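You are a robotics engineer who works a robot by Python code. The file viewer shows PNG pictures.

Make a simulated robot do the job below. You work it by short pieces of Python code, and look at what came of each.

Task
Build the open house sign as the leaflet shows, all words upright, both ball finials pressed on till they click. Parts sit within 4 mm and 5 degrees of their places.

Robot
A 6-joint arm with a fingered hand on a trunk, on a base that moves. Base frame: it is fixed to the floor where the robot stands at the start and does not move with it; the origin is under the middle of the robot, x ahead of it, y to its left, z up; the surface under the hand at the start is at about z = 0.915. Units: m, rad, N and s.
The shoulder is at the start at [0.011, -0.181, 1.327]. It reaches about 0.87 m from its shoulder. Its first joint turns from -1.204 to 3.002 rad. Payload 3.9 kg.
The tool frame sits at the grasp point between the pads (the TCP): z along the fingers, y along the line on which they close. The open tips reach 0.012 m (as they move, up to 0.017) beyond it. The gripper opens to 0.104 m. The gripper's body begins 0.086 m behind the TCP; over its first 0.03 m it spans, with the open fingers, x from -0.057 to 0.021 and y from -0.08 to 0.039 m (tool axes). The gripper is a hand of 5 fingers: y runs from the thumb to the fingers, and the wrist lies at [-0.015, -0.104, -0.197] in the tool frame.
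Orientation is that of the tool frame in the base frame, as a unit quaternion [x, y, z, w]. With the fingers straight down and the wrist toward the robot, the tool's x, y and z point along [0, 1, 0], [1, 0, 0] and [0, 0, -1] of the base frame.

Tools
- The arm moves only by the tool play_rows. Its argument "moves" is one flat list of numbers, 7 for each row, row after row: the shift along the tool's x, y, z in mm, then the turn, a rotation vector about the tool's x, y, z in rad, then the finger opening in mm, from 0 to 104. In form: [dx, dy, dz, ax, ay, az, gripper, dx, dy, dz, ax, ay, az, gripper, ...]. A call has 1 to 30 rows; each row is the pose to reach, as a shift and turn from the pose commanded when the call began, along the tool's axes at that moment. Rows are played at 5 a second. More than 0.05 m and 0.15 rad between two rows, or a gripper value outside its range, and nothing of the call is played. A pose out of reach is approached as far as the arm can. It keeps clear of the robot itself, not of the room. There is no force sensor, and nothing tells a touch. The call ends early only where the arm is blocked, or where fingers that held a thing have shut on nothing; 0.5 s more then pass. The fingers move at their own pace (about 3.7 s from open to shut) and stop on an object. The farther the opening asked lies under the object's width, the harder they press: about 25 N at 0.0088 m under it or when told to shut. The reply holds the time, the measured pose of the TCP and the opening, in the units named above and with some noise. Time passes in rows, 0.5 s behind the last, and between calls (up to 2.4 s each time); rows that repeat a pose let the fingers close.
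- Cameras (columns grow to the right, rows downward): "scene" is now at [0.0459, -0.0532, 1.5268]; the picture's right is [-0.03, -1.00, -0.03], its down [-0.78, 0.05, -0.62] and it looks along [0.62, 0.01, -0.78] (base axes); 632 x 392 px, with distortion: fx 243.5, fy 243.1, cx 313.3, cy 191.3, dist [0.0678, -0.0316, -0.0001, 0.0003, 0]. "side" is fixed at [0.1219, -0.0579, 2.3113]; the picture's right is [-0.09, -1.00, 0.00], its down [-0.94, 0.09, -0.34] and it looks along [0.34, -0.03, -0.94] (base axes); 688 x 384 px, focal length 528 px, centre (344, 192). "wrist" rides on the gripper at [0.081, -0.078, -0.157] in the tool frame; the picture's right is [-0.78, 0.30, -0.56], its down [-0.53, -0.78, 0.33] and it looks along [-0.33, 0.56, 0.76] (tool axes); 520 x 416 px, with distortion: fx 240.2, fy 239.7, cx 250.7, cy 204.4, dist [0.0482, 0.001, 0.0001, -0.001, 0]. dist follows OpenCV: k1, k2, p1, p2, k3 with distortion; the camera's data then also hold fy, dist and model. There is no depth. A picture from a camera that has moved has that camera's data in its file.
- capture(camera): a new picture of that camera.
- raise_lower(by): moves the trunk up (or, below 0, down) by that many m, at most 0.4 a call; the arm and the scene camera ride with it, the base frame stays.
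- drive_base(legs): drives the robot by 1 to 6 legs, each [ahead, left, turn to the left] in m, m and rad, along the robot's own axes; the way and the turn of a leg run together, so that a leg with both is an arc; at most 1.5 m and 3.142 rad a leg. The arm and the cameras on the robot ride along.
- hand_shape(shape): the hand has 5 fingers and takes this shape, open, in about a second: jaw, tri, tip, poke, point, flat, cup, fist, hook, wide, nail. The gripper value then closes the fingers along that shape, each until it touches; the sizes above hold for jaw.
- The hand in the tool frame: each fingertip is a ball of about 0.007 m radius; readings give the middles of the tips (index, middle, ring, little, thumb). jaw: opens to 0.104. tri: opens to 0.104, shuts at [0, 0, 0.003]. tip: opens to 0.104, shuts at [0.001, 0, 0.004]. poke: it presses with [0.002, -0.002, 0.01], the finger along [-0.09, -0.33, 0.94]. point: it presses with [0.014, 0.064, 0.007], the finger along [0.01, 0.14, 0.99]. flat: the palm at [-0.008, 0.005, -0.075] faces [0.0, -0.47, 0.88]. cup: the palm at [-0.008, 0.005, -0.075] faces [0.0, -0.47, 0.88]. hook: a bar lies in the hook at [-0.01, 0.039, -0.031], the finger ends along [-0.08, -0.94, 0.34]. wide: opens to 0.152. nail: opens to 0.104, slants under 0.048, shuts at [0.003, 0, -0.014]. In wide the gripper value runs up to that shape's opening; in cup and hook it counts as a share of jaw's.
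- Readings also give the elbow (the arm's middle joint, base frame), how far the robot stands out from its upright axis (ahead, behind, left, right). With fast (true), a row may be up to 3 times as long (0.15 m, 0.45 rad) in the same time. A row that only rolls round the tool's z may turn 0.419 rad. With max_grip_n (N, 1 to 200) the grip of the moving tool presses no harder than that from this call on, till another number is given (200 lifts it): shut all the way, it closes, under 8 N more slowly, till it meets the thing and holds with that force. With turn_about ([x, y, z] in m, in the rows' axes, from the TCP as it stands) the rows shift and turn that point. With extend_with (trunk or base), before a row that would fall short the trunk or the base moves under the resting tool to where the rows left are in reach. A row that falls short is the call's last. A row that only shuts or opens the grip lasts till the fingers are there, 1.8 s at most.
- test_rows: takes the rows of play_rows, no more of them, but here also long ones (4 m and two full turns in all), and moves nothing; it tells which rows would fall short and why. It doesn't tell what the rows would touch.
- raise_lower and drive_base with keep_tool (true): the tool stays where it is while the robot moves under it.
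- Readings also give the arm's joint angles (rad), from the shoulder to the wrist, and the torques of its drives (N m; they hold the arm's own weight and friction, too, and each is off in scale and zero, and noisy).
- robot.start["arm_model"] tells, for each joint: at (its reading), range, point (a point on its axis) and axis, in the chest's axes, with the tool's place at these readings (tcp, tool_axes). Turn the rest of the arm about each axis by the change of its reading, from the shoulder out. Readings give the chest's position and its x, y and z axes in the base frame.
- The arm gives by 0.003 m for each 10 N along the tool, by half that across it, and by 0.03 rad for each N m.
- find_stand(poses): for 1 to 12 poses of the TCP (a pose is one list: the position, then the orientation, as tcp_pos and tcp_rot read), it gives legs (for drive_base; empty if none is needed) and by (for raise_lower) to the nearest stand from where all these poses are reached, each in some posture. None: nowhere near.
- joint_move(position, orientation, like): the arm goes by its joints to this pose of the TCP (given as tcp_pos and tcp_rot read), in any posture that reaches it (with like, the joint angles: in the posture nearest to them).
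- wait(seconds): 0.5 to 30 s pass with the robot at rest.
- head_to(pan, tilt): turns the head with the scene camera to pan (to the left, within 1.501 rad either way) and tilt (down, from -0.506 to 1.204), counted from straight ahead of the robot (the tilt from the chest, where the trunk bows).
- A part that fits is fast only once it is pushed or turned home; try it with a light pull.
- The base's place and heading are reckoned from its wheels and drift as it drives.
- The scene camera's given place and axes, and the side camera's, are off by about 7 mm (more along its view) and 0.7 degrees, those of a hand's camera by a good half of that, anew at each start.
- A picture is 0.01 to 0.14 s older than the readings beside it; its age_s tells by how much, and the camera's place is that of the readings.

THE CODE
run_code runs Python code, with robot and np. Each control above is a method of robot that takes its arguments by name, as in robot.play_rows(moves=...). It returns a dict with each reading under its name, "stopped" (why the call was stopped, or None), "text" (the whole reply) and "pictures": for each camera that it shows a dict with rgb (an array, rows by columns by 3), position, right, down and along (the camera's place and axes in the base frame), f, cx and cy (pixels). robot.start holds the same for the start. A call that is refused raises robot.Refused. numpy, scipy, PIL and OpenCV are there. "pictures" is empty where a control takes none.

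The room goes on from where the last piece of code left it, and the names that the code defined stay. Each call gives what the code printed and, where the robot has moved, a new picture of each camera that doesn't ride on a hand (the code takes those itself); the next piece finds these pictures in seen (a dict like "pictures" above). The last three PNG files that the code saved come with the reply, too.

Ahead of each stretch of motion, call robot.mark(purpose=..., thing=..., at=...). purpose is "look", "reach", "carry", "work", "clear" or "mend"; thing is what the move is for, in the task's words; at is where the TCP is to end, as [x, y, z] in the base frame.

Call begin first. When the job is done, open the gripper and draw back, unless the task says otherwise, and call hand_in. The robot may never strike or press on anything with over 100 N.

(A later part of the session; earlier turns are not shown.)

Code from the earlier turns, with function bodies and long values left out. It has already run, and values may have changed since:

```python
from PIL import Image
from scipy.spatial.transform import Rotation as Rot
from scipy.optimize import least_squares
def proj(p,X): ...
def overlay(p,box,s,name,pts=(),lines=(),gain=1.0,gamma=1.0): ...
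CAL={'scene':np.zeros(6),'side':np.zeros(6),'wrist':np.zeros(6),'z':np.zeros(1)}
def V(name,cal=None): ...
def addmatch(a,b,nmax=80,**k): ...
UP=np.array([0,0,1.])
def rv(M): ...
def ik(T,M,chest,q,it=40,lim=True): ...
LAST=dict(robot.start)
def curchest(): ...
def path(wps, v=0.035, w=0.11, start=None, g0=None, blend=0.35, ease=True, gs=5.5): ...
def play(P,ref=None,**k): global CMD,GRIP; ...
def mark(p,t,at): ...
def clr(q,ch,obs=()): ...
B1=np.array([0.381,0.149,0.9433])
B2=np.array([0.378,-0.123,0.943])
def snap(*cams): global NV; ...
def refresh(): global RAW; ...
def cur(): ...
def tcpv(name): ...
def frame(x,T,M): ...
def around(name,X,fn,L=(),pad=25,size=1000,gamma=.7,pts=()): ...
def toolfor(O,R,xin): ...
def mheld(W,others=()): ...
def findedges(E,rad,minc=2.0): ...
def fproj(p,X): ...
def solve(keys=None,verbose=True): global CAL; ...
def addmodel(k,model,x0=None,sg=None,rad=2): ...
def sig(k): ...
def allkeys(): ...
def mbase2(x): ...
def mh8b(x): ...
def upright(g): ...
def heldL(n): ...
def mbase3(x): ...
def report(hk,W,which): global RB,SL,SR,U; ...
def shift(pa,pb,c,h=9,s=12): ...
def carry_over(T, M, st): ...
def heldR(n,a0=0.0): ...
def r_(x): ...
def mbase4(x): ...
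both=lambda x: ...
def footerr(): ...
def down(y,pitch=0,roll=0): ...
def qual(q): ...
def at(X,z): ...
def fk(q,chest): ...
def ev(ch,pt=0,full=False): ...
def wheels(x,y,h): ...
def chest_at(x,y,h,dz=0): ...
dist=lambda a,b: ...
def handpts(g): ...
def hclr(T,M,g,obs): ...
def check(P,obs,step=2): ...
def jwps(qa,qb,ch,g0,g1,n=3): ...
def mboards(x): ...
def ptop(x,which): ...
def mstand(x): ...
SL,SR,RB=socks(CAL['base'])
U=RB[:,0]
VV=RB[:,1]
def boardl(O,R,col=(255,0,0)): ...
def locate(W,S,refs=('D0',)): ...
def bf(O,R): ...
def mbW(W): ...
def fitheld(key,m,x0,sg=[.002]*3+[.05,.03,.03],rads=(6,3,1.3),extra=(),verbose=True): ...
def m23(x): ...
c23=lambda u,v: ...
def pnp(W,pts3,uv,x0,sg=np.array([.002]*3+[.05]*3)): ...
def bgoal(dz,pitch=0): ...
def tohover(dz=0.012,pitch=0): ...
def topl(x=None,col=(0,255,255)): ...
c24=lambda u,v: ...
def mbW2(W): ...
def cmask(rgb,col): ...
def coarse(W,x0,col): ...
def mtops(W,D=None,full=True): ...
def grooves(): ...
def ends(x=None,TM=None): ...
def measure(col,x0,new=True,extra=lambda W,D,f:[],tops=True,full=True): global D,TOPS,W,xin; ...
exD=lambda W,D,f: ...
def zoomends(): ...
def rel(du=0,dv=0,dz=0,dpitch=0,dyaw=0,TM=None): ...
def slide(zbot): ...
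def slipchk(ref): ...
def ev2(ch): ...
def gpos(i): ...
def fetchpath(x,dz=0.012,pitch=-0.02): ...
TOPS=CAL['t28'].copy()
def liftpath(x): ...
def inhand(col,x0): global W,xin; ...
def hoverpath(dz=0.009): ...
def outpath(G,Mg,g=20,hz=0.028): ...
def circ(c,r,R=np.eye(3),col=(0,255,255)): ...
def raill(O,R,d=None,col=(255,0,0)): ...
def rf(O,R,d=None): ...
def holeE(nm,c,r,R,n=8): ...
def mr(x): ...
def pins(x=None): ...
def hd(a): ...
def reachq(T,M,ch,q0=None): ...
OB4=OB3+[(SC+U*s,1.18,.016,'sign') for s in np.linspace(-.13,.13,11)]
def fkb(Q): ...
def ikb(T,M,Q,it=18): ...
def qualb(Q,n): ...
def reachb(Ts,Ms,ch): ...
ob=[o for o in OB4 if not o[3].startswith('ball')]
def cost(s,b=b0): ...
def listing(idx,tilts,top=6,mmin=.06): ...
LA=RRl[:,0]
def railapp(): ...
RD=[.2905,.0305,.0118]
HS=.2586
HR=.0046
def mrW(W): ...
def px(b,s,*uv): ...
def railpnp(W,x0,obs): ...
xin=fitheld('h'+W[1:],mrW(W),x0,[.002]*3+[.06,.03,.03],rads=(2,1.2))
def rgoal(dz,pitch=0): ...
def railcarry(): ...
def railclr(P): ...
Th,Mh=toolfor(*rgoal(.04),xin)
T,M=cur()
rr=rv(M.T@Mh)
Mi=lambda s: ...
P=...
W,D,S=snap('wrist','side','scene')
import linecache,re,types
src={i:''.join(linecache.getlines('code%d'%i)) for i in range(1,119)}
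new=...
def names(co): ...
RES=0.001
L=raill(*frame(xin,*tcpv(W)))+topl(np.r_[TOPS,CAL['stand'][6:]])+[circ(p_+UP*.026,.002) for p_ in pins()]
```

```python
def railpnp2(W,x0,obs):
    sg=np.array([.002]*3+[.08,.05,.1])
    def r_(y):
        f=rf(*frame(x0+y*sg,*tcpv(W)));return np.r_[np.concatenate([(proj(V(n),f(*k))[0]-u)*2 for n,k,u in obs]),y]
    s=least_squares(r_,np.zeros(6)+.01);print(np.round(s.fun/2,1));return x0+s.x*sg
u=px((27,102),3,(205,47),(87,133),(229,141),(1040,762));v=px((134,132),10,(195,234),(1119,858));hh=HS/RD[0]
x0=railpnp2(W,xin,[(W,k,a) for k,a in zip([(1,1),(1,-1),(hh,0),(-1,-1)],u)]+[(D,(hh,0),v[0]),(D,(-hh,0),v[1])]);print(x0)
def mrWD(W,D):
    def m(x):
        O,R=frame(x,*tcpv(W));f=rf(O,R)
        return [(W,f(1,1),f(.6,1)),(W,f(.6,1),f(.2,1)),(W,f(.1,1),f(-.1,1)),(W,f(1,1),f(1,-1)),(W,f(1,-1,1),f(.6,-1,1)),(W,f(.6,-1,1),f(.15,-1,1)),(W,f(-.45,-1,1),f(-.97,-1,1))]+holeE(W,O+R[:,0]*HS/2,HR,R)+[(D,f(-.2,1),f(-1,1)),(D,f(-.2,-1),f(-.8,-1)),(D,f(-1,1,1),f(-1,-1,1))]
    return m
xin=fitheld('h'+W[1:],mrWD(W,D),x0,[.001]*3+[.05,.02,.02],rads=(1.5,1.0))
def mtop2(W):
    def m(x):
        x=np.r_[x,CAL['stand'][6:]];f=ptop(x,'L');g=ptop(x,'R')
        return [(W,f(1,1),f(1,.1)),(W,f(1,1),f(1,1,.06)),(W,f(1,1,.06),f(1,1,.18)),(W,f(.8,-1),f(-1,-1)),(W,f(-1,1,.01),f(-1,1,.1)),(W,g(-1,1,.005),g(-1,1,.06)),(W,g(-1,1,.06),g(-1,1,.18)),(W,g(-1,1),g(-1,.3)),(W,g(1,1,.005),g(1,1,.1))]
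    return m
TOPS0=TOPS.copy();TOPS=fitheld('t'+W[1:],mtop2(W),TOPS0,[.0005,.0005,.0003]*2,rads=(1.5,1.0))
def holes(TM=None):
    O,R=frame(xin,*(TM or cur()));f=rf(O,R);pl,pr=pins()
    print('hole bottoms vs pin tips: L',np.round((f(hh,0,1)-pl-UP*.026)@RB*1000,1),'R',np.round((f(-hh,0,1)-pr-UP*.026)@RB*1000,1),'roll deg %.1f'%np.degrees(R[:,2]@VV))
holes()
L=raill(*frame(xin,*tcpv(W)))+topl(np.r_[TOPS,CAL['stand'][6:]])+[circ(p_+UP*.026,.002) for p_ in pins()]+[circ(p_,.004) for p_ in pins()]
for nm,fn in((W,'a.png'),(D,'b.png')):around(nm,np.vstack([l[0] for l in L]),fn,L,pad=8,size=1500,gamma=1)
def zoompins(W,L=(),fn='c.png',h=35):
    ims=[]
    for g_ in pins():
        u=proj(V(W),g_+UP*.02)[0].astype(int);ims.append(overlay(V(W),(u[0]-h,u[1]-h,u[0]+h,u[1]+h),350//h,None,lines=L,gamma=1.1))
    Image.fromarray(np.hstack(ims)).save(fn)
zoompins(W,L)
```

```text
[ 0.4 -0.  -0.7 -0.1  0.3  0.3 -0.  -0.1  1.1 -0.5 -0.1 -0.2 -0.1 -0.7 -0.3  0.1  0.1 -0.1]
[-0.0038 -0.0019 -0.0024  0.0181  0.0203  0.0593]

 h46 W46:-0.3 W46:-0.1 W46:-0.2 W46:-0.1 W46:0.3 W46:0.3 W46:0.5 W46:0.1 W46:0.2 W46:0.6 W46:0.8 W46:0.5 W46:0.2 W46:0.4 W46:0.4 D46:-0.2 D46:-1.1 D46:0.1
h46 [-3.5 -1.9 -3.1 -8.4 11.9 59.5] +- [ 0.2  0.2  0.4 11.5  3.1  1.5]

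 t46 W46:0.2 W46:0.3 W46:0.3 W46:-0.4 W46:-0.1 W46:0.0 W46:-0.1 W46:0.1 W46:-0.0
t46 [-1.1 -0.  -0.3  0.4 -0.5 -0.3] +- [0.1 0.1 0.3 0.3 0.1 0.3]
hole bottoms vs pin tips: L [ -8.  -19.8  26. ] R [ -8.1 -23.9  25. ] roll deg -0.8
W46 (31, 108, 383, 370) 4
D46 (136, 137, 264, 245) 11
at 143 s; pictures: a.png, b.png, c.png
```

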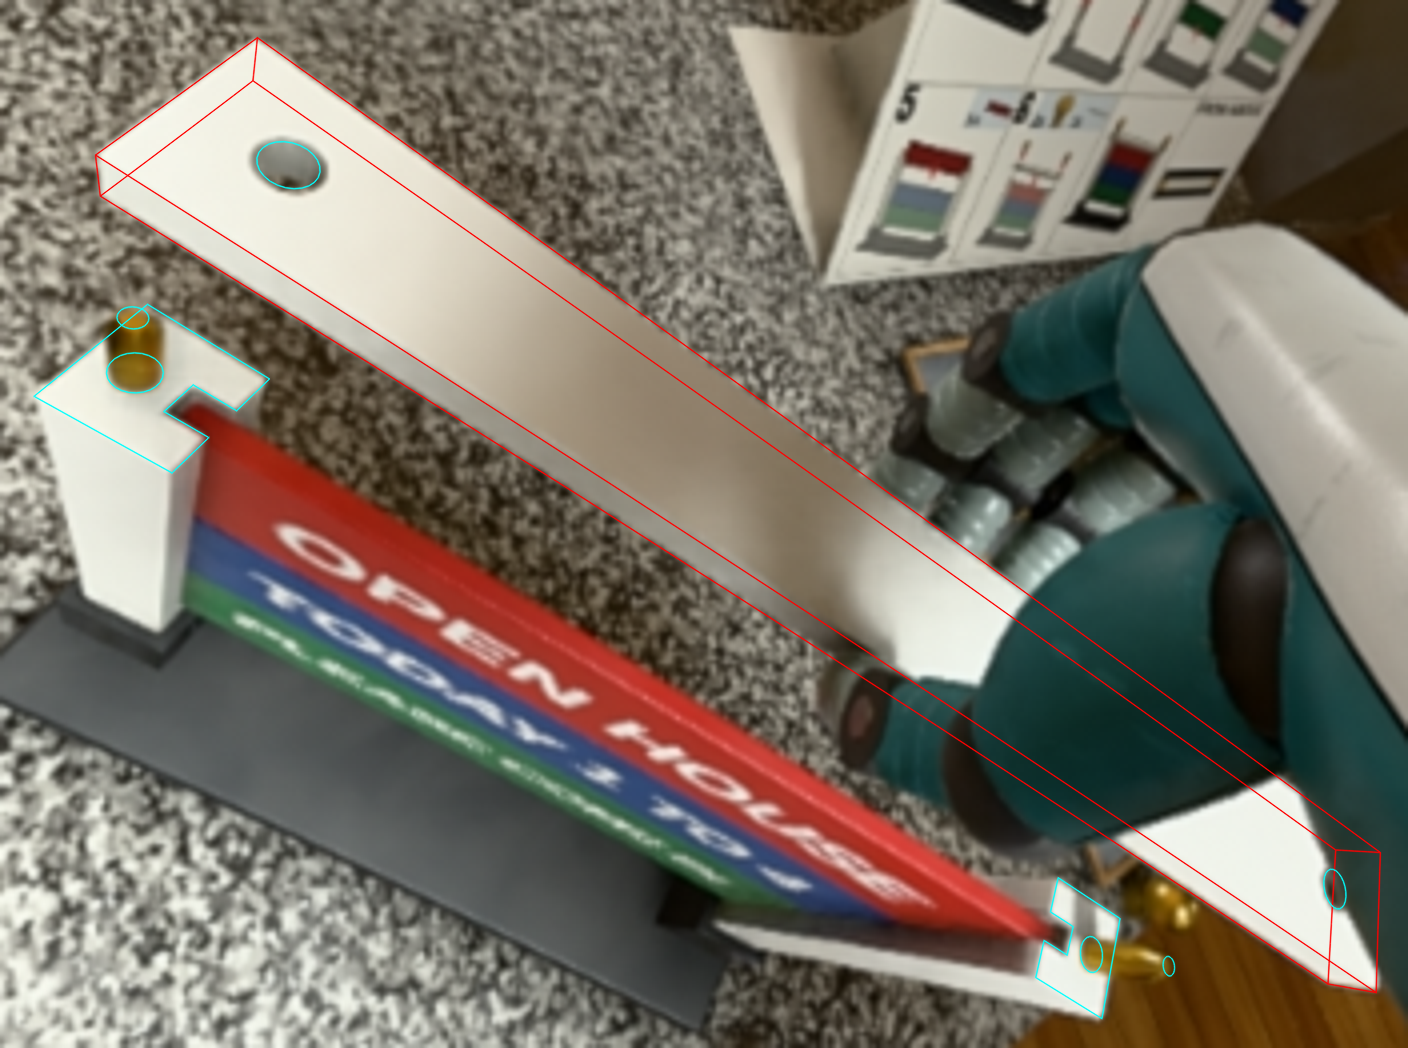

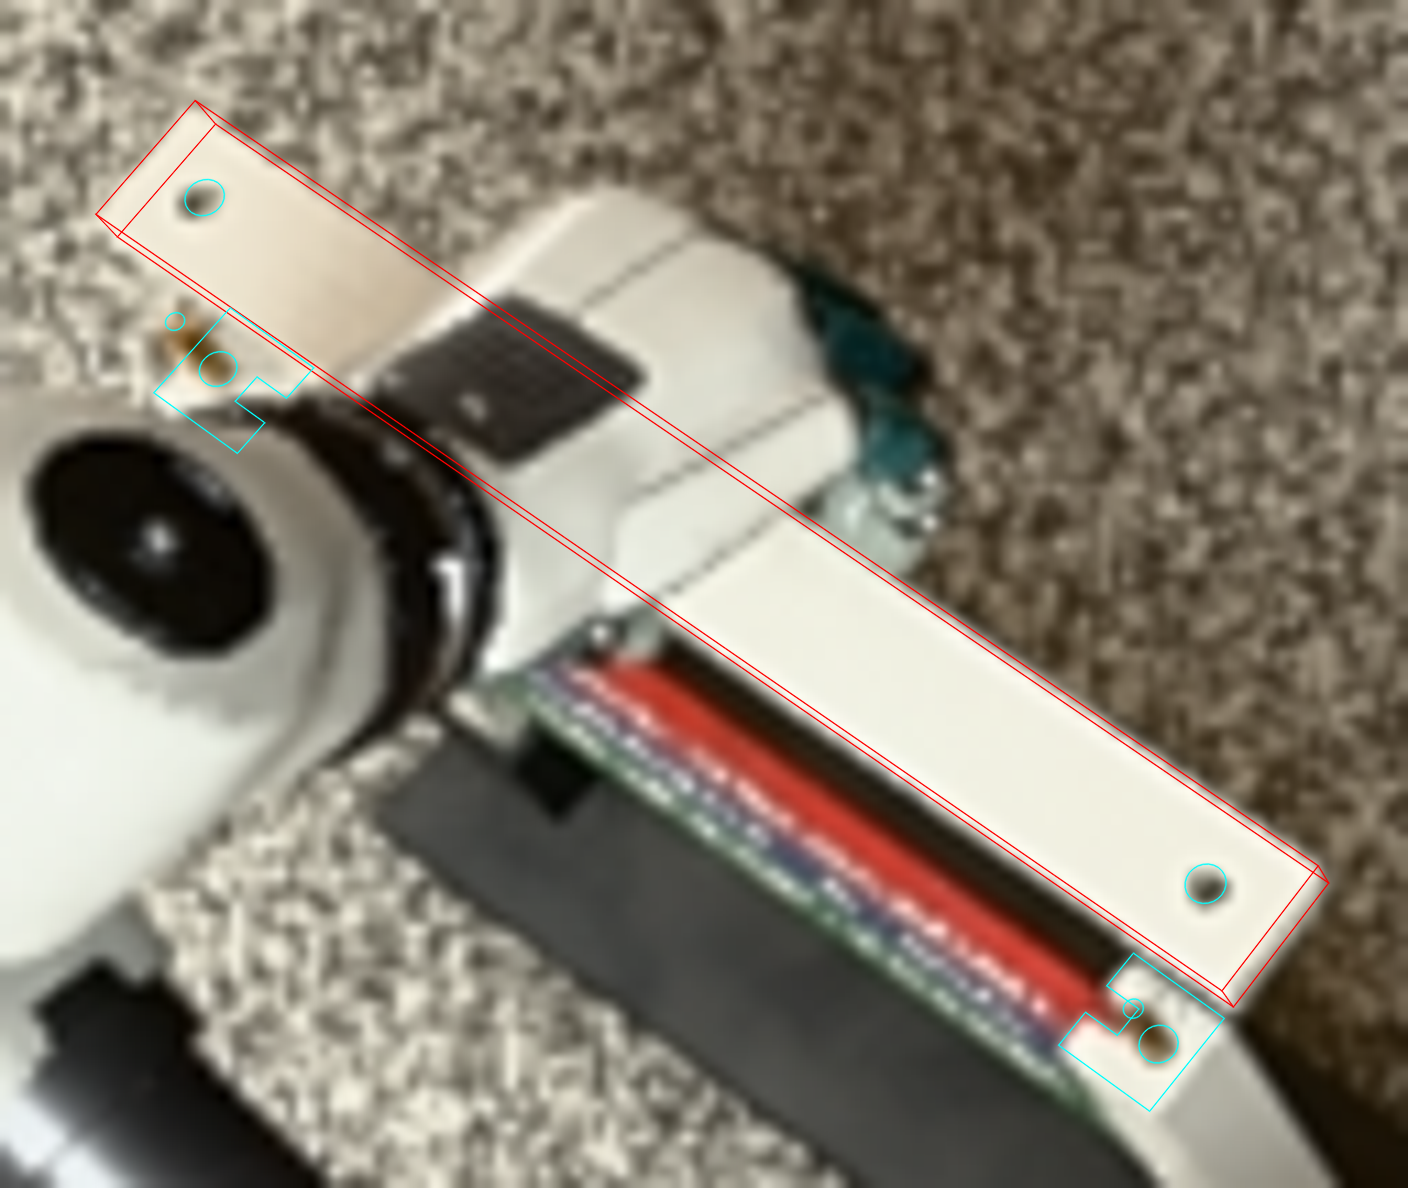

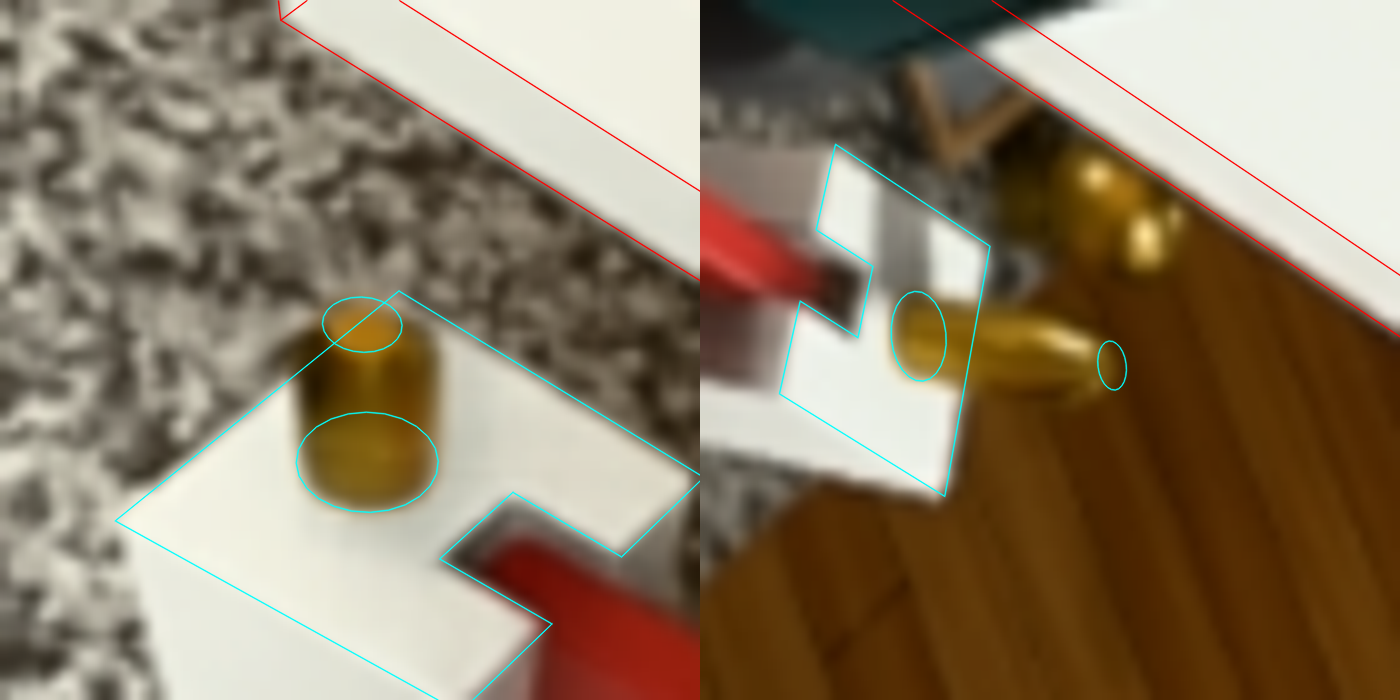

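```python
PH=.0242;HR=.005
def holes(TM=None):
    O,R=frame(xin,*(TM or cur()));f=rf(O,R);pl,pr=pins()
    print('hole bottoms vs pin tips: L',np.round((f(hh,0,1)-pl-UP*PH)@RB*1000,1),'R',np.round((f(-hh,0,1)-pr-UP*PH)@RB*1000,1),'roll deg %.1f'%np.degrees(R[:,2]@VV))
def rmeasure():
    global W,D,xin
    refresh();W,D=snap('wrist','side');addmatch(W,'W24',60,h=20,step=26,srch=8);solve(['v_'+W],False)
    xin=fitheld('h'+W[1:],mrWD(W,D),xin,[.001]*3+[.03,.02,.02],rads=(3,1.5,1.0));holes()
    O,R=frame(xin,*tcpv(W));f=rf(O,R)
    L=raill(O,R)+topl(np.r_[TOPS,CAL['stand'][6:]])+[circ(p_+UP*PH,.002,col=(0,255,0)) for p_ in pins()]+[circ(p_,.004,col=(0,255,0)) for p_ in pins()]
    for nm,fn in((W,'a.png'),(D,'b.png')):around(nm,np.vstack([l[0] for l in L]),fn,L,pad=12,size=1300,gamma=1)
    zoompins(W)
refresh();Th,Mh=toolfor(*rgoal(PH+.004),xin)
mark('carry','cap rail',toolfor(*rgoal(0),xin)[0])
play(path([(Th+UP*.012,Mh,20,.014),(Th,Mh,20,.007)]));rmeasure()
```

```text
t 144.5 stop None tcp [0.5528 0.2521 1.2023] w 0.0246 q [1.367, -0.265, 0.0, 0.552, -0.702, -1.751, 1.216] tau [21.13, -0.63, 0.02, 7.36, -1.36, 0.47, 0.03]
   err mm [-0.8  0.9 -1.5] deg [ 0.09 -0.37  0.11]
['W47', 'D47']
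W47 W24 259 shift [-0.3325  1.9494] [0.3131 0.7014]

 h47 W47:0.0 W47:-0.2 W47:-0.4 W47:-0.4 W47:0.1 W47:0.1 W47:0.3 W47:-0.5 W47:-0.3 W47:0.0 W47:0.2 W47:0.3 W47:0.2 W47:-0.2 W47:-0.5 D47:0.1 D47:-0.5 D47:-0.8
h47 [-2.8 -1.1 -2.9 17.2  1.6 63.9] +- [ 0.2  0.2  0.4 10.7  3.2  1.5]
hole bottoms vs pin tips: L [0.8 0.4 1.5] R [0.7 1.  3. ] roll deg 1.2
W47 (42, 105, 389, 368) 3
D47 (127, 142, 259, 249) 9
at 145 s; pictures: scene, side, a.png, b.png, c.png
```

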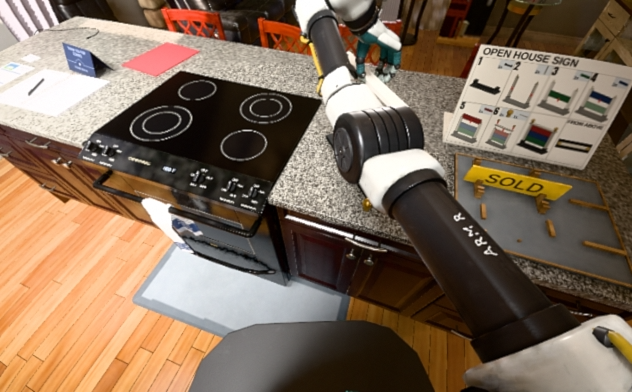

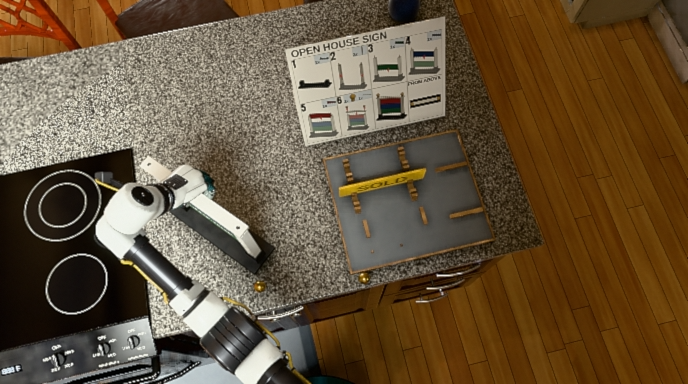

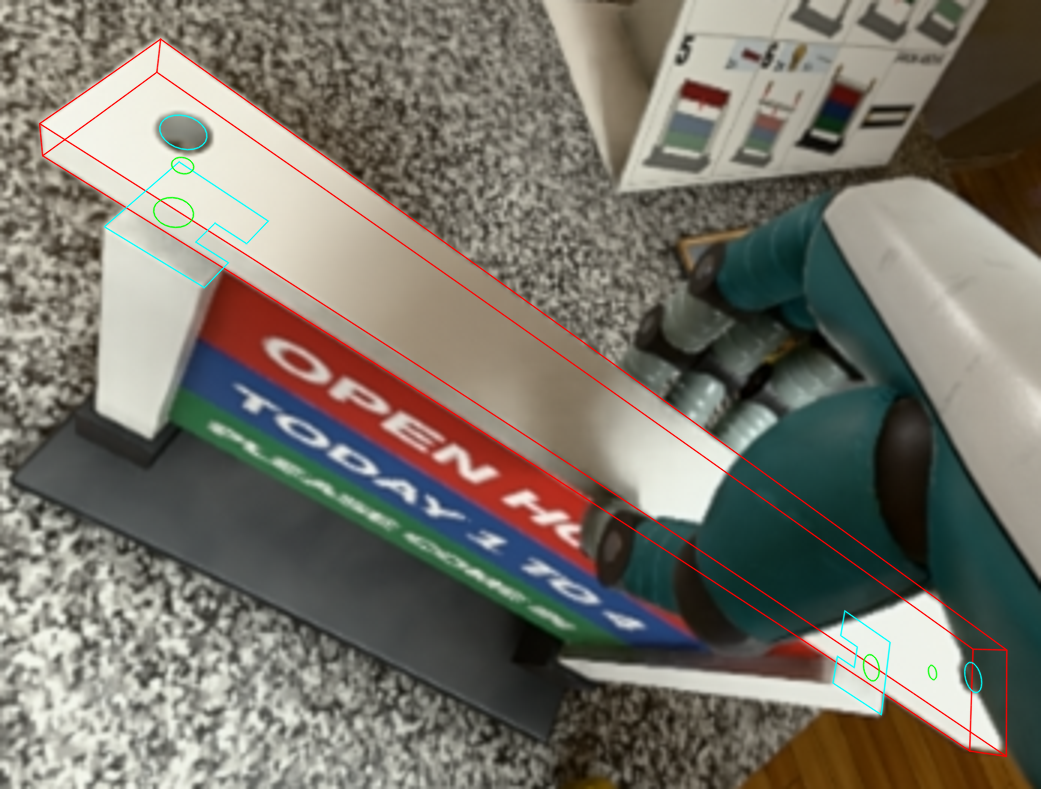

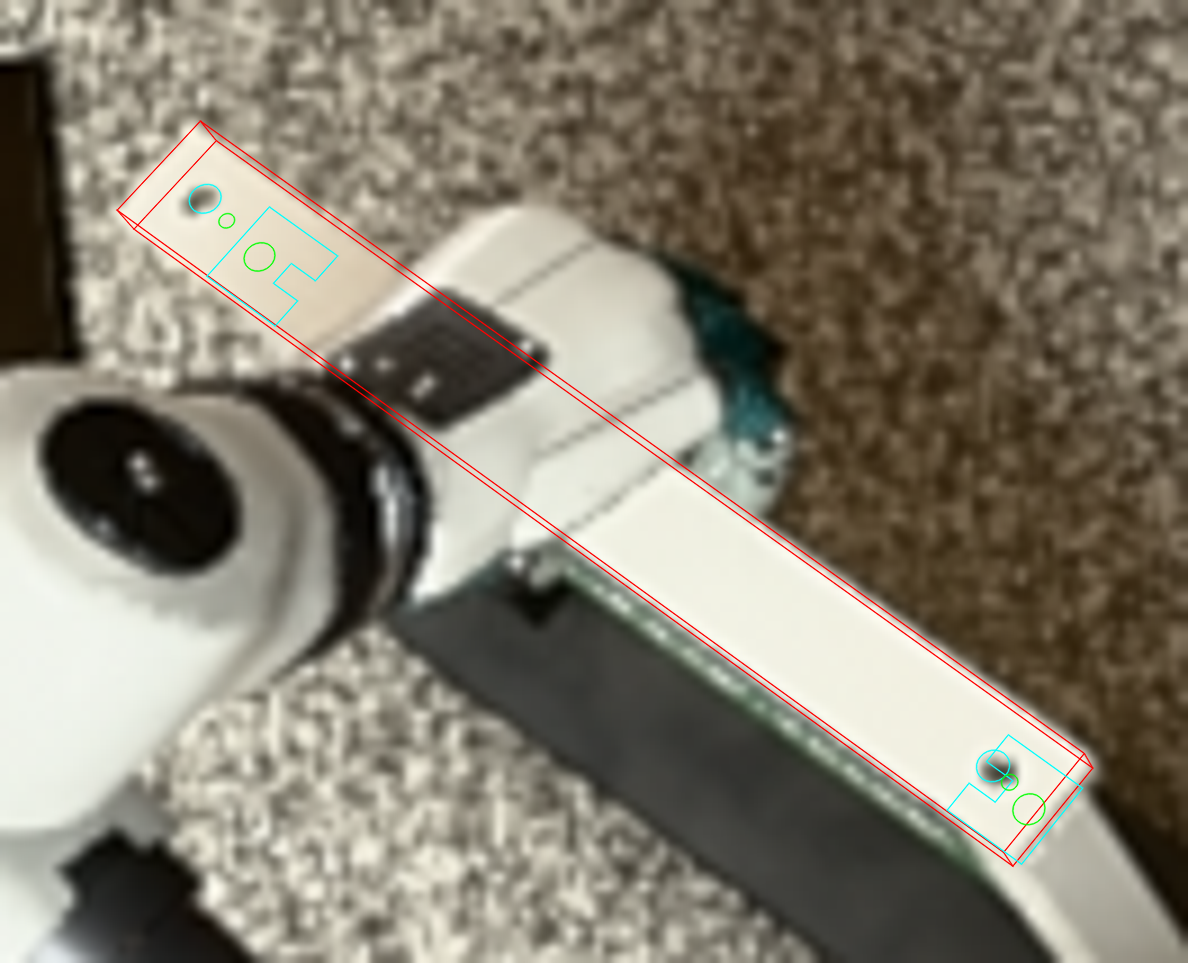

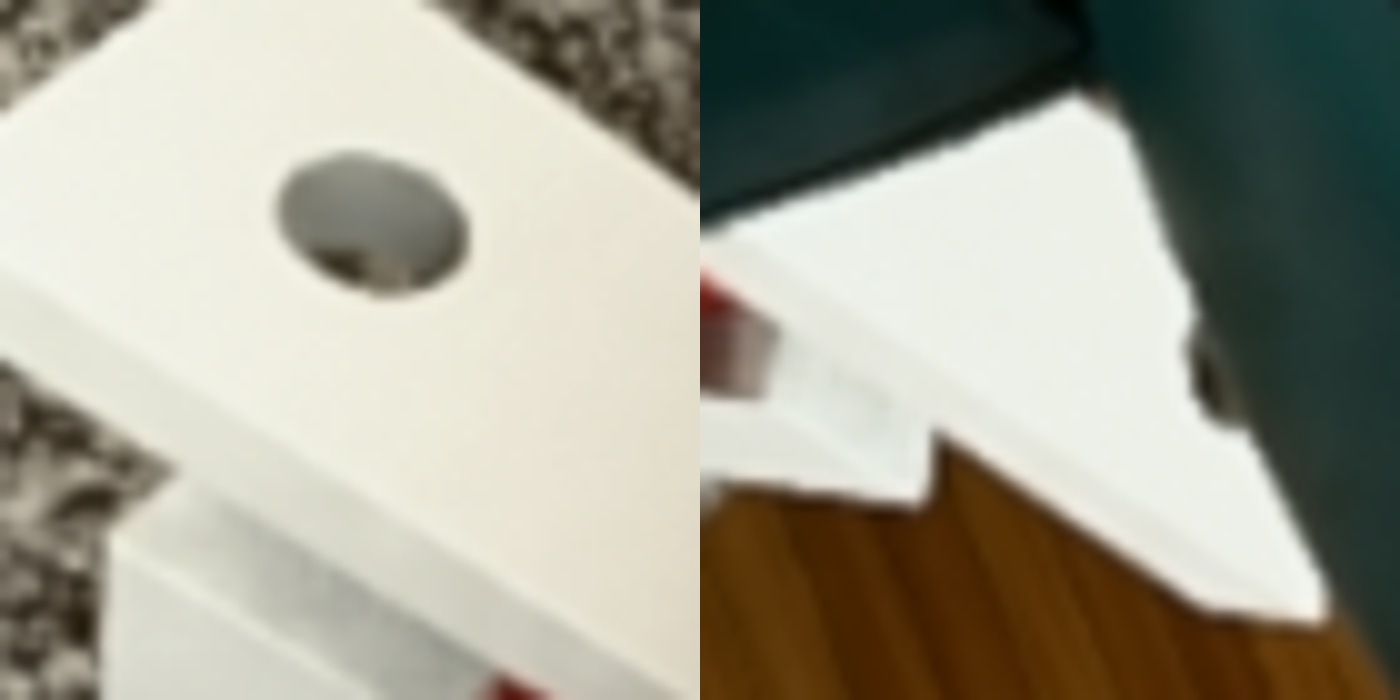

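```python
refresh();xin=(CAL['h46']+2*CAL['h47'])/3
T1,M1=toolfor(*rgoal(PH-.005),xin);T2,M2=toolfor(*rgoal(-.0008),xin)
mark('carry','cap rail',T2)
play(path([(T1,M1,20,.004),(T2,M2,20,.006)]));rmeasure()
```

```text
t 146.4 stop None tcp [0.5536 0.2512 1.1751] w 0.0241 q [1.312, -0.267, 0.0, 0.569, -0.721, -1.723, 1.232] tau [21.41, -1.47, 0.52, 7.05, -1.28, 0.5, -0.05]
   err mm [0.7 0.1 0.1] deg [-0.1   0.42 -0.08]
['W48', 'D48']
W48 W24 231 shift [-1.1926  2.7763] [0.2589 0.29  ]

 h48 W48:0.0 W48:-0.1 W48:-0.2 W48:-0.2 W48:0.1 W48:0.5 W48:0.1 W48:-0.2 W48:-0.8 W48:0.8 W48:0.5 W48:0.3 W48:0.2 W48:-0.0 W48:-0.2 D48:0.0 D48:-1.1 D48:-0.9
h48 [-2.2 -1.9 -2.6 22.  -0.2 66.7] +- [ 0.2  0.2  0.4 10.9  3.4  1.7]
hole bottoms vs pin tips: L [  1.1  -0.4 -26.7] R [  1.    1.1 -23.7] roll deg 1.0
W48 (42, 105, 392, 368) 3
D48 (132, 147, 261, 252) 10
at 146 s; pictures: scene, side, a.png, b.png, c.png
```

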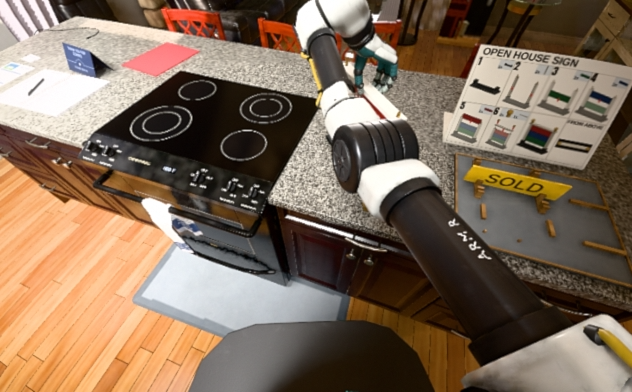

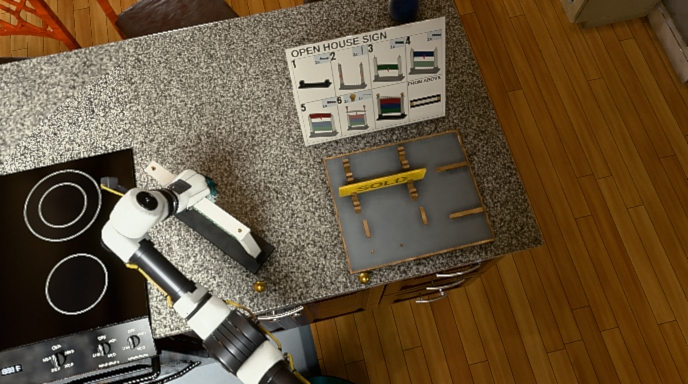

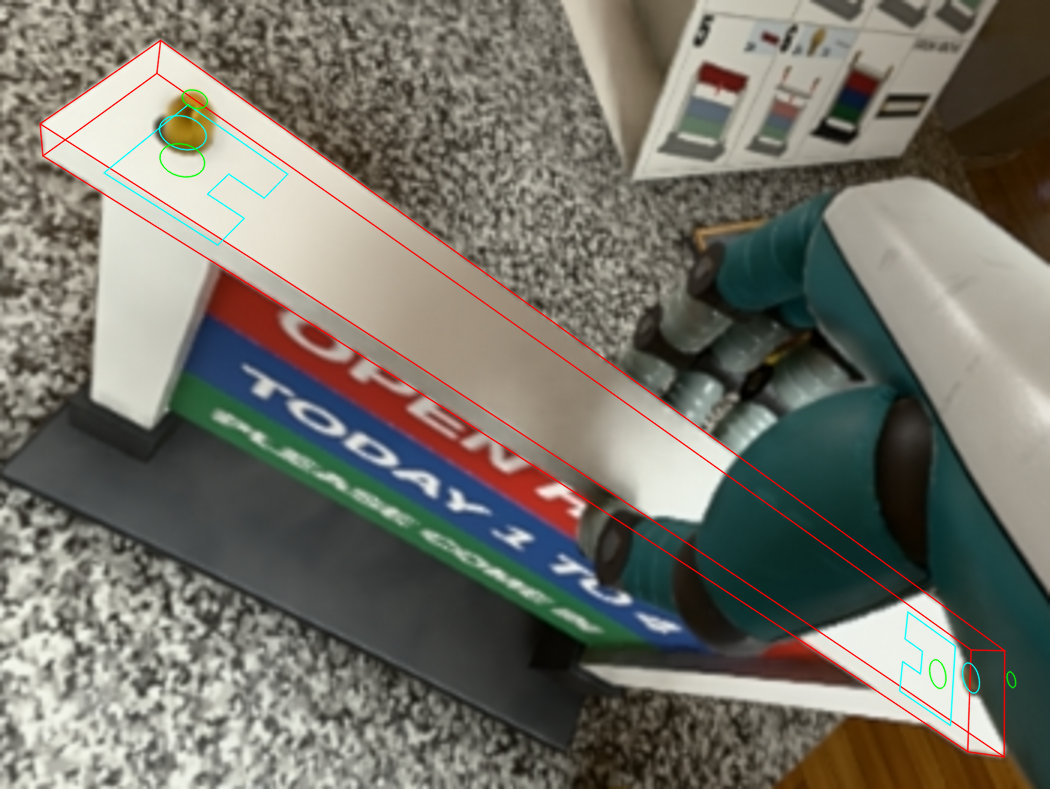

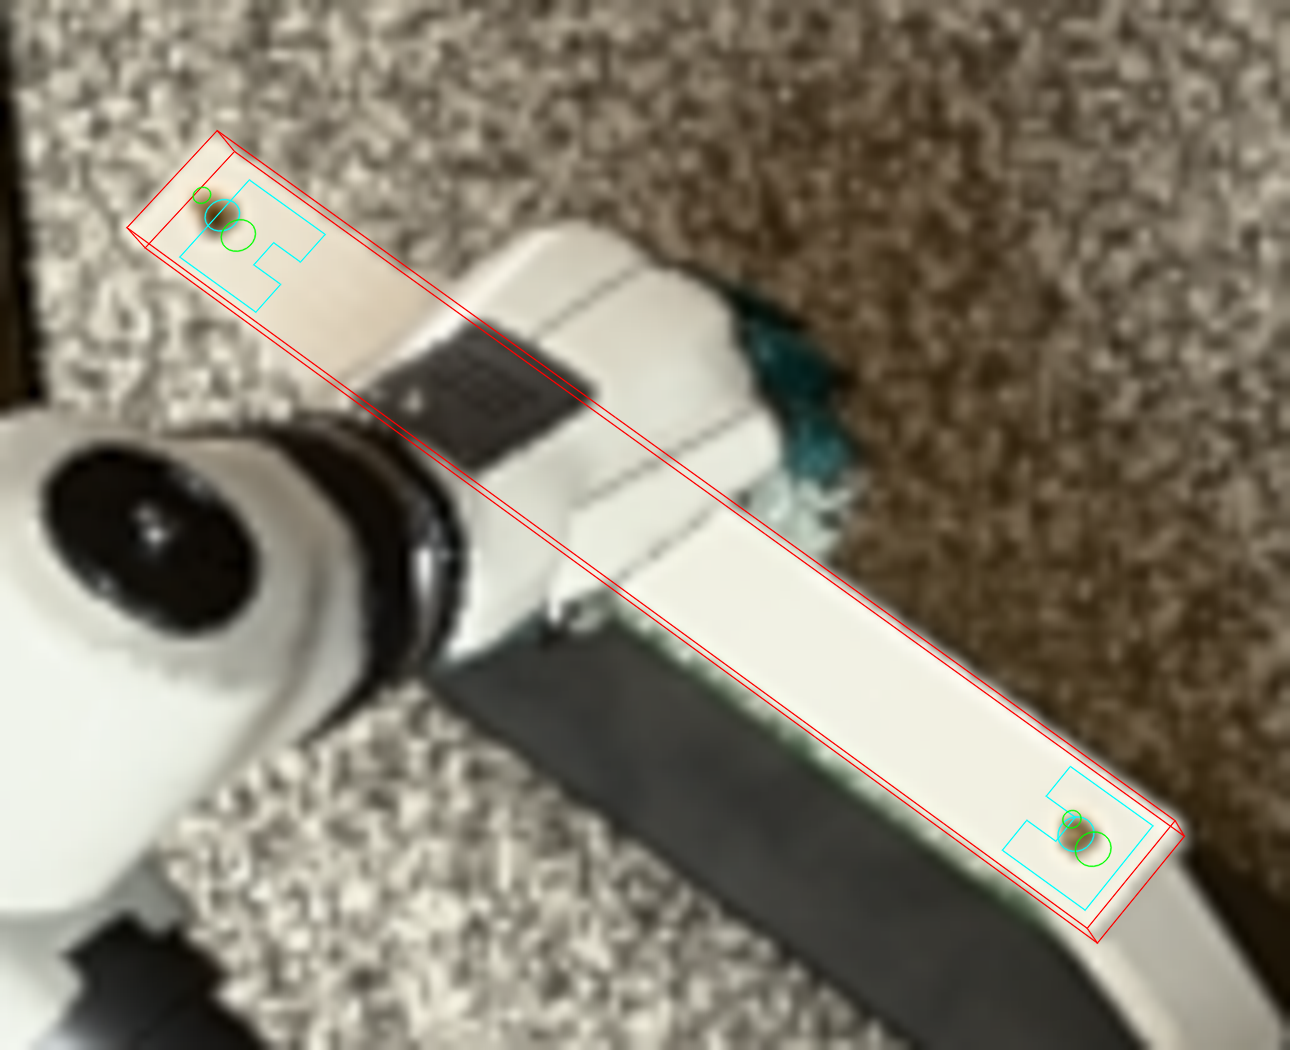

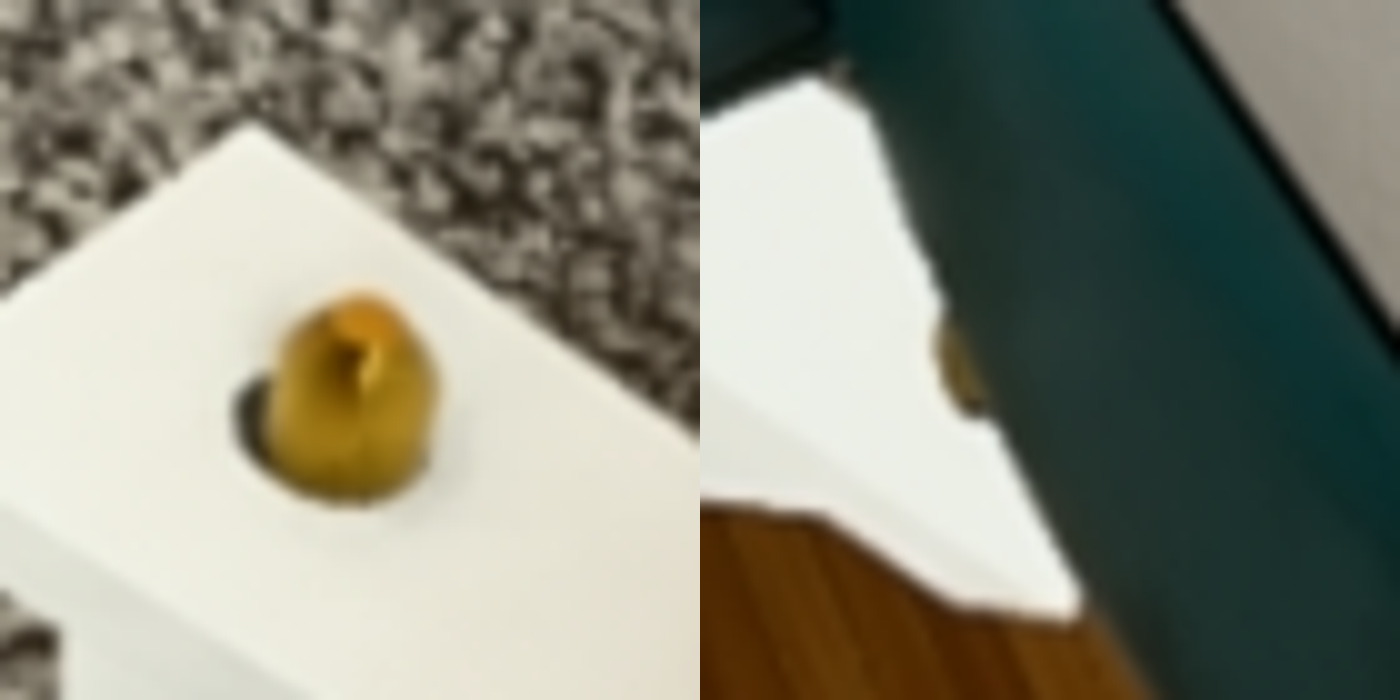

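```python
PL,PR=pins()
YAW=np.radians(np.arange(-90,91,10))
PTS=[B1,B1+UP*.04,B2,B2+UP*.04,at(PL,1.195),at(PL,1.24),at(PR,1.195),at(PR,1.24)]
def evalst(ch,t):
    Ms=np.array([down([np.cos(a),np.sin(a),0],*t) for a in YAW])
    Q,m=reachb(np.repeat(np.array(PTS),len(YAW),0),np.tile(Ms,(len(PTS),1,1)),ch);m=m.reshape(4,2,-1).min(1)
    hc=np.array([min(hclr(B1+UP*z,M,46,ob)[0] for z in(0,.03)) for M in Ms]);m[0,hc<.014]=-1
    return ' | '.join('%.2f @%d [%s]'%(r.max(),np.degrees(YAW[r.argmax()]).round(),','.join('%d'%v for v in np.degrees(YAW[r>.05][[0,-1]]).round()) if (r>.05).any() else '') for r in m)
for st in(None,(-.119,.071,.6),(-.119,.071,.7),(-.11,.09,.62),(-.10,.10,.6)):
    print(st,'' if st is None else max(e for d,e in wheels(*st)))
    for t in((0,-.1),(0,-.15),(0,-.2),(0,-.3),(0,-.4),(-.2,-.2),(-.2,-.1),(-.3,0)):
        print('  ',t,evalst(curchest() if st is None else chest_at(*st),t))
```

```text
None 
   (0, -0.1) -0.07 @-70 [] | 0.16 @-30 [-40,-20] | -1.00 @-90 [] | -0.01 @-10 []
   (0, -0.15) 0.26 @90 [90,90] | 0.17 @-30 [-50,-10] | -1.00 @-90 [] | 0.03 @-10 []
   (0, -0.2) -0.08 @-70 [] | 0.19 @-40 [-50,-10] | -1.00 @-90 [] | 0.05 @0 []
   (0, -0.3) -0.05 @20 [] | 0.28 @-40 [-60,-10] | 0.22 @40 [20,50] | 0.13 @70 [10,90]
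   (0, -0.4) -0.07 @20 [] | 0.31 @-40 [-60,-10] | 0.27 @50 [10,60] | 0.28 @70 [20,90]
   (-0.2, -0.2) 0.36 @90 [90,90] | 0.21 @-30 [-40,0] | -1.00 @-90 [] | 0.07 @20 [20,20]
   (-0.2, -0.1) 0.27 @90 [90,90] | 0.19 @-20 [-30,0] | -1.00 @-90 [] | 0.03 @0 []
   (-0.3, 0) 0.21 @90 [90,90] | 0.15 @0 [-20,10] | -1.00 @-90 [] | -0.03 @10 []
(-0.119, 0.071, 0.6) -0.03986551423290725
   (0, -0.1) 0.00 @-60 [] | 0.09 @-30 [-40,-30] | -1.00 @-90 [] | -0.07 @-10 []
   (0, -0.15) 0.40 @90 [90,90] | 0.10 @-30 [-40,-30] | -1.00 @-90 [] | -0.01 @80 []
   (0, -0.2) 0.02 @10 [] | 0.12 @-30 [-40,-30] | 0.14 @30 [20,40] | 0.07 @70 [70,80]
   (0, -0.3) 0.08 @20 [20,20] | 0.20 @-40 [-50,-20] | 0.33 @50 [10,60] | 0.24 @70 [-30,90]
   (0, -0.4) 0.06 @20 [20,20] | 0.27 @-40 [-60,-20] | 0.38 @60 [0,60] | 0.36 @70 [0,90]
   (-0.2, -0.2) 0.32 @90 [90,90] | 0.15 @-20 [-30,-10] | 0.17 @50 [40,60] | 0.09 @90 [-10,90]
   (-0.2, -0.1) 0.32 @90 [90,90] | 0.14 @-20 [-20,-10] | -1.00 @-90 [] | -0.03 @0 []
   (-0.3, 0) 0.29 @90 [90,90] | 0.14 @-10 [-10,-10] | -1.00 @-90 [] | -0.08 @10 []
(-0.119, 0.071, 0.7) -0.02190693071453487
   (0, -0.1) 0.08 @-20 [-50,-20] | -0.05 @-50 [] | 0.12 @30 [20,40] | 0.04 @80 []
   (0, -0.15) 0.35 @90 [-50,90] | -0.09 @-50 [] | 0.28 @30 [10,50] | 0.14 @70 [60,90]
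   (0, -0.2) 0.16 @10 [-50,10] | 0.06 @-40 [-40,-40] | 0.40 @40 [10,60] | 0.25 @70 [50,90]
   (0, -0.3) 0.23 @20 [0,20] | 0.09 @-40 [-40,-30] | 0.48 @50 [0,70] | 0.26 @90 [-20,90]
   (0, -0.4) 0.21 @20 [10,20] | 0.16 @-40 [-40,-30] | 0.55 @60 [-10,70] | 0.22 @90 [-40,90]
   (-0.2, -0.2) 0.25 @90 [-40,90] | 0.05 @-30 [-30,-30] | 0.41 @50 [20,70] | 0.27 @90 [60,90]
   (-0.2, -0.1) 0.25 @90 [-40,90] | -0.12 @-40 [] | 0.17 @50 [40,60] | 0.07 @90 [90,90]
   (-0.3, 0) 0.21 @90 [90,90] | -0.07 @-30 [] | -1.00 @-90 [] | -0.08 @90 []
(-0.11, 0.09, 0.62) -0.018885101923556795
   (0, -0.1) 0.02 @-60 [] | -0.06 @-50 [] | 0.18 @30 [20,40] | -0.03 @80 []
   (0, -0.15) 0.36 @90 [10,90] | 0.09 @-40 [-40,-40] | 0.31 @40 [10,50] | 0.06 @80 [70,80]
   (0, -0.2) 0.08 @10 [10,10] | 0.10 @-40 [-40,-40] | 0.37 @50 [0,60] | 0.15 @70 [60,90]
   (0, -0.3) 0.15 @20 [20,20] | 0.16 @-40 [-40,-30] | 0.44 @60 [0,70] | 0.32 @70 [-30,90]
   (0, -0.4) 0.13 @20 [20,20] | 0.21 @-40 [-50,-20] | 0.48 @60 [-10,70] | 0.29 @90 [-40,90]
   (-0.2, -0.2) 0.25 @90 [90,90] | 0.10 @-30 [-30,-20] | 0.38 @60 [20,70] | 0.18 @90 [70,90]
   (-0.2, -0.1) 0.25 @90 [90,90] | 0.05 @-30 [] | 0.22 @50 [30,60] | -0.00 @90 []
   (-0.3, 0) 0.21 @90 [90,90] | 0.07 @-20 [-20,-20] | -1.00 @-90 [] | -0.14 @10 []
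(-0.1, 0.1, 0.6) -0.013958514232907237
   (0, -0.1) -0.00 @-60 [] | -0.05 @-50 [] | 0.31 @40 [10,50] | -0.03 @80 []
   (0, -0.15) 0.33 @90 [10,90] | 0.06 @-40 [-40,-40] | 0.37 @50 [0,60] | 0.06 @80 [70,80]
   (0, -0.2) 0.04 @10 [] | 0.09 @-40 [-40,-40] | 0.38 @50 [0,60] | 0.16 @70 [60,90]
   (0, -0.3) 0.12 @20 [20,20] | 0.14 @-40 [-50,-30] | 0.44 @60 [-10,70] | 0.31 @80 [-30,90]
   (0, -0.4) 0.10 @20 [20,20] | 0.19 @-40 [-50,-30] | 0.51 @70 [-10,70] | 0.28 @90 [-10,90]
   (-0.2, -0.2) 0.22 @90 [90,90] | 0.11 @-30 [-30,-30] | 0.41 @70 [10,80] | 0.18 @90 [70,90]
   (-0.2, -0.1) 0.22 @90 [90,90] | 0.06 @-30 [-30,-30] | 0.33 @60 [20,70] | -0.00 @90 []
   (-0.3, 0) 0.18 @90 [90,90] | 0.08 @-20 [-20,-20] | 0.17 @60 [50,70] | -0.15 @0 []
at 146 s; pictures: none, as the robot has not moved
```

```python
ROLL=-.2
def hb(deg,roll=None): a=np.radians(deg);return down([np.cos(a),np.sin(a),0],0,ROLL if roll is None else roll)
BT=np.array([-.0022,.0004,.0042])
Mg=hb(-35);G=B2-Mg@BT
def toB2():
    T,M=cur();rr=rv(M.T@Mg);Mi=lambda s:M@Rot.from_rotvec(rr*s).as_matrix()
    return path([(T+UP*0.038,M,46,0.018),(np.array([0.595,0.14,1.20]),Mi(.3),46),(np.array([0.53,-0.03,1.11]),Mi(.8),46),(G+UP*0.065+np.array([.02,0,0]),Mg,46),(G+UP*.027,Mg,46,0.02)],v=0.04,g0=42)
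refresh();P=toB2();check(P+[(G,Mg,46)],OB4,1)
```

```text
0 [0.554 0.251 1.18 ] [ 1.32 -0.27  0.    0.58 -0.72 -1.73  1.23]  (0.05, 'palm-sign') (0.003, 'sign', 16)
1 [0.554 0.251 1.194] [ 1.35 -0.27  0.    0.56 -0.72 -1.74  1.22]  (0.064, 'palm-sign') (0.008, 'sign', 16)
2 [0.557 0.243 1.207] [ 1.36 -0.25  0.    0.58 -0.72 -1.76  1.19]  (0.077, 'palm-sign') (0.016, 'sign', 16)
3 [0.566 0.217 1.209] [ 1.31 -0.22  0.    0.68 -0.73 -1.77  1.12]  (0.079, 'palm-sign') (0.017, 'sign', 16)
4 [0.58  0.18  1.205] [ 1.25 -0.16  0.    0.8  -0.73 -1.76  1.04]  (0.077, 'palm-sign') (0.023, 'sign', 16)
5 [0.588 0.144 1.197] [ 1.18 -0.1   0.    0.92 -0.72 -1.76  0.97]  (0.074, 'palm-postR') (0.045, 'sign', 17)
6 [0.583 0.109 1.184] [ 1.08 -0.06  0.    1.09 -0.71 -1.78  0.9 ]  (0.065, 'palm-postR') (0.053, 'postR', 18)
7 [0.57  0.076 1.166] [ 0.96 -0.02  0.    1.26 -0.7  -1.79  0.83]  (0.057, 'fore-postR') (0.05, 'postR', 18)
8 [0.558 0.042 1.148] [ 0.85  0.03  0.    1.42 -0.68 -1.8   0.79]  (0.052, 'fore-postR') (0.063, 'postR', 19)
9 [0.545 0.009 1.131] [ 0.75  0.09  0.    1.55 -0.63 -1.81  0.77]  (0.043, 'foreend-postR') (0.061, 'postR', 22)
10 [ 0.53  -0.022  1.113] [ 0.63  0.15  0.    1.68 -0.58 -1.82  0.77]  (0.042, 'foreend-postR') (0.048, 'postR', 22)
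11 [ 0.507 -0.046  1.093] [ 0.51  0.2   0.    1.8  -0.53 -1.83  0.8 ]  (0.048, 'cam-postR') (0.045, 'postR', 22)
12 [ 0.479 -0.065  1.072] [ 0.37  0.24  0.    1.93 -0.5  -1.83  0.83]  (0.06, 'cam-postR') (0.057, 'postR', 22)
13 [ 0.451 -0.084  1.051] [ 0.23  0.29  0.    2.04 -0.46 -1.82  0.89]  (0.084, 'cam-sign') (0.081, 'sign', 22)
14 [ 0.423 -0.104  1.03 ] [ 0.07  0.34  0.    2.13 -0.42 -1.8   0.98]  (0.114, 'cam-sign') (0.059, 'ball2', 16)
15 [ 0.401 -0.117  1.01 ] [-0.06  0.37  0.    2.19 -0.41 -1.76  1.05]  (0.095, 'palm-ball2') (0.034, 'ball2', 16)
16 [ 0.388 -0.12   0.992] [-0.13  0.36  0.    2.2  -0.43 -1.71  1.09]  (0.078, 'palm-ball2') (0.016, 'ball2', 16)
17 [ 0.381 -0.12   0.979] [-0.17  0.34  0.    2.19 -0.46 -1.67  1.11]  (0.066, 'palm-ball2') (0.008, 'ball2', 16)
18 [ 0.378 -0.12   0.974] [-0.18  0.33  0.    2.18 -0.47 -1.65  1.11]  (0.062, 'palm-ball2') (0.007, 'ball2', 16)
19 [ 0.378 -0.12   0.947] [-0.21  0.3   0.    2.12 -0.49 -1.56  1.15]  (0.036, 'palm-ball2') (0.006, 'ball2', 0)
20 rows: every row is in reach
at 146 s; pictures: scene, side
```

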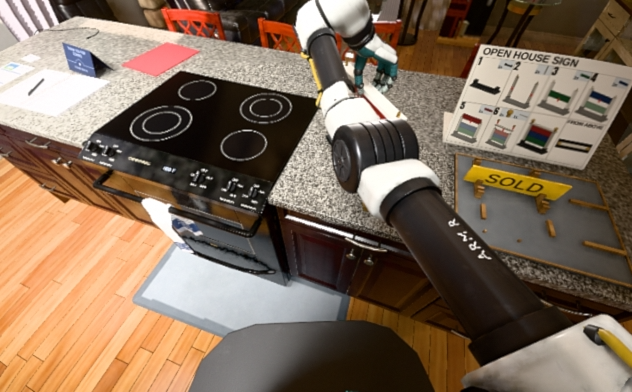

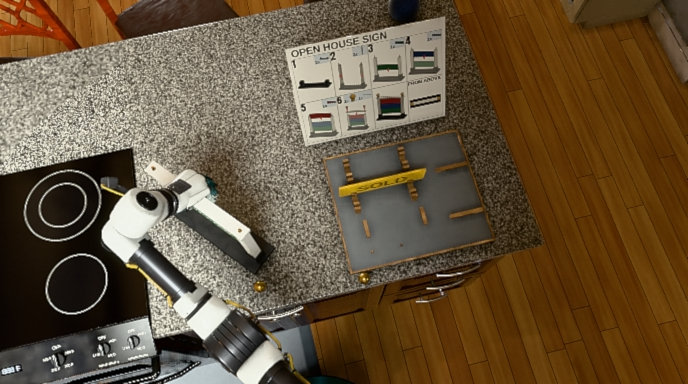

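```python
def toB2():
    T,M=cur();rr=rv(M.T@Mg);Mi=lambda s:M@Rot.from_rotvec(rr*s).as_matrix()
    return path([(T+UP*0.04,M,46,0.018),(np.array([0.595,0.135,1.205]),Mi(.3),46),(np.array([0.535,-0.04,1.125]),Mi(.85),46),(G+UP*0.065+np.array([.02,0,0]),Mg,46),(G+UP*.027,Mg,46,0.02)],v=0.04,g0=42)
refresh();P=toB2();q=np.array(LAST['joint angles']);ch=curchest();cl=[];q5=[]
for T_,M_,g in P:q,n=ik(T_,M_,ch,q);cl.append(clr(q,ch,OB4)[0]);q5.append(q[5]);assert n<1e-3
print(min(cl),min(q5));assert min(cl)>.045 and min(q5)>-1.89
T,M=cur();mark('clear','cap rail',T);play([(T,M,40)])
mark('reach','first ball finial',G);play(toB2())
W,D,S=snap('wrist','side','scene');print(LAST['fingertips'])
def sil(nm,c,r,n=25):
    o=V(nm)['position'];d=c-o;L=np.linalg.norm(d);d/=L;a=np.cross(d,UP);a/=np.linalg.norm(a);b=np.cross(a,d);t=np.linspace(0,2*np.pi,n)
    return c-d*r*r/L+r*np.sqrt(1-(r/L)**2)*(np.cos(t)[:,None]*a+np.sin(t)[:,None]*b)
L=[(sil(W,B2,.015),(255,0,0)),circ(at(B2,.914),.01)]
overlay(V(W),(0,0,520,416),2,'a.png',lines=L);around(W,np.vstack([l[0] for l in L]),'b.png',L,pad=40,gamma=.8);
L=raill(*rgoal(0));around(S,[PL+UP*.03,PR+UP*.03,SL-UP*.06,SR-UP*.06],'c.png',L,pad=25,size=1100,gamma=1);
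```

```text
0.05 -1.8461353922961927
t 147.6 stop None tcp [0.5533 0.2512 1.1755] w 0.0393 q [1.311, -0.267, 0.0, 0.572, -0.721, -1.724, 1.23] tau [21.38, -0.96, 0.34, 7.51, -1.29, 0.32, -0.09]
   err mm [-0.4 -0.1  0.4] deg [0.01 0.   0.01]
t 152.1 stop None tcp [ 0.3768 -0.1236  0.9733] w 0.0442 q [-0.175, 0.321, 0.0, 2.182, -0.48, -1.655, 1.103] tau [5.2, 3.87, 0.13, 8.19, -1.4, 0.52, -0.06]
   err mm [-1.4 -3.1 -0.8] deg [-0.31 -0.36 -0.23]
['W49', 'D49', 'S49']
[[0.006, 0.0281, 0.004], [-0.0117, 0.0305, 0.0045], [-0.027, 0.0293, -0.0001], [-0.0417, 0.0319, -0.0116], [-0.0004, -0.0303, 0.0035]]
W49 (165, 208, 289, 327) 8
S49 (313, 32, 423, 211) 6
at 152 s; pictures: scene, side, a.png, b.png, c.png
```

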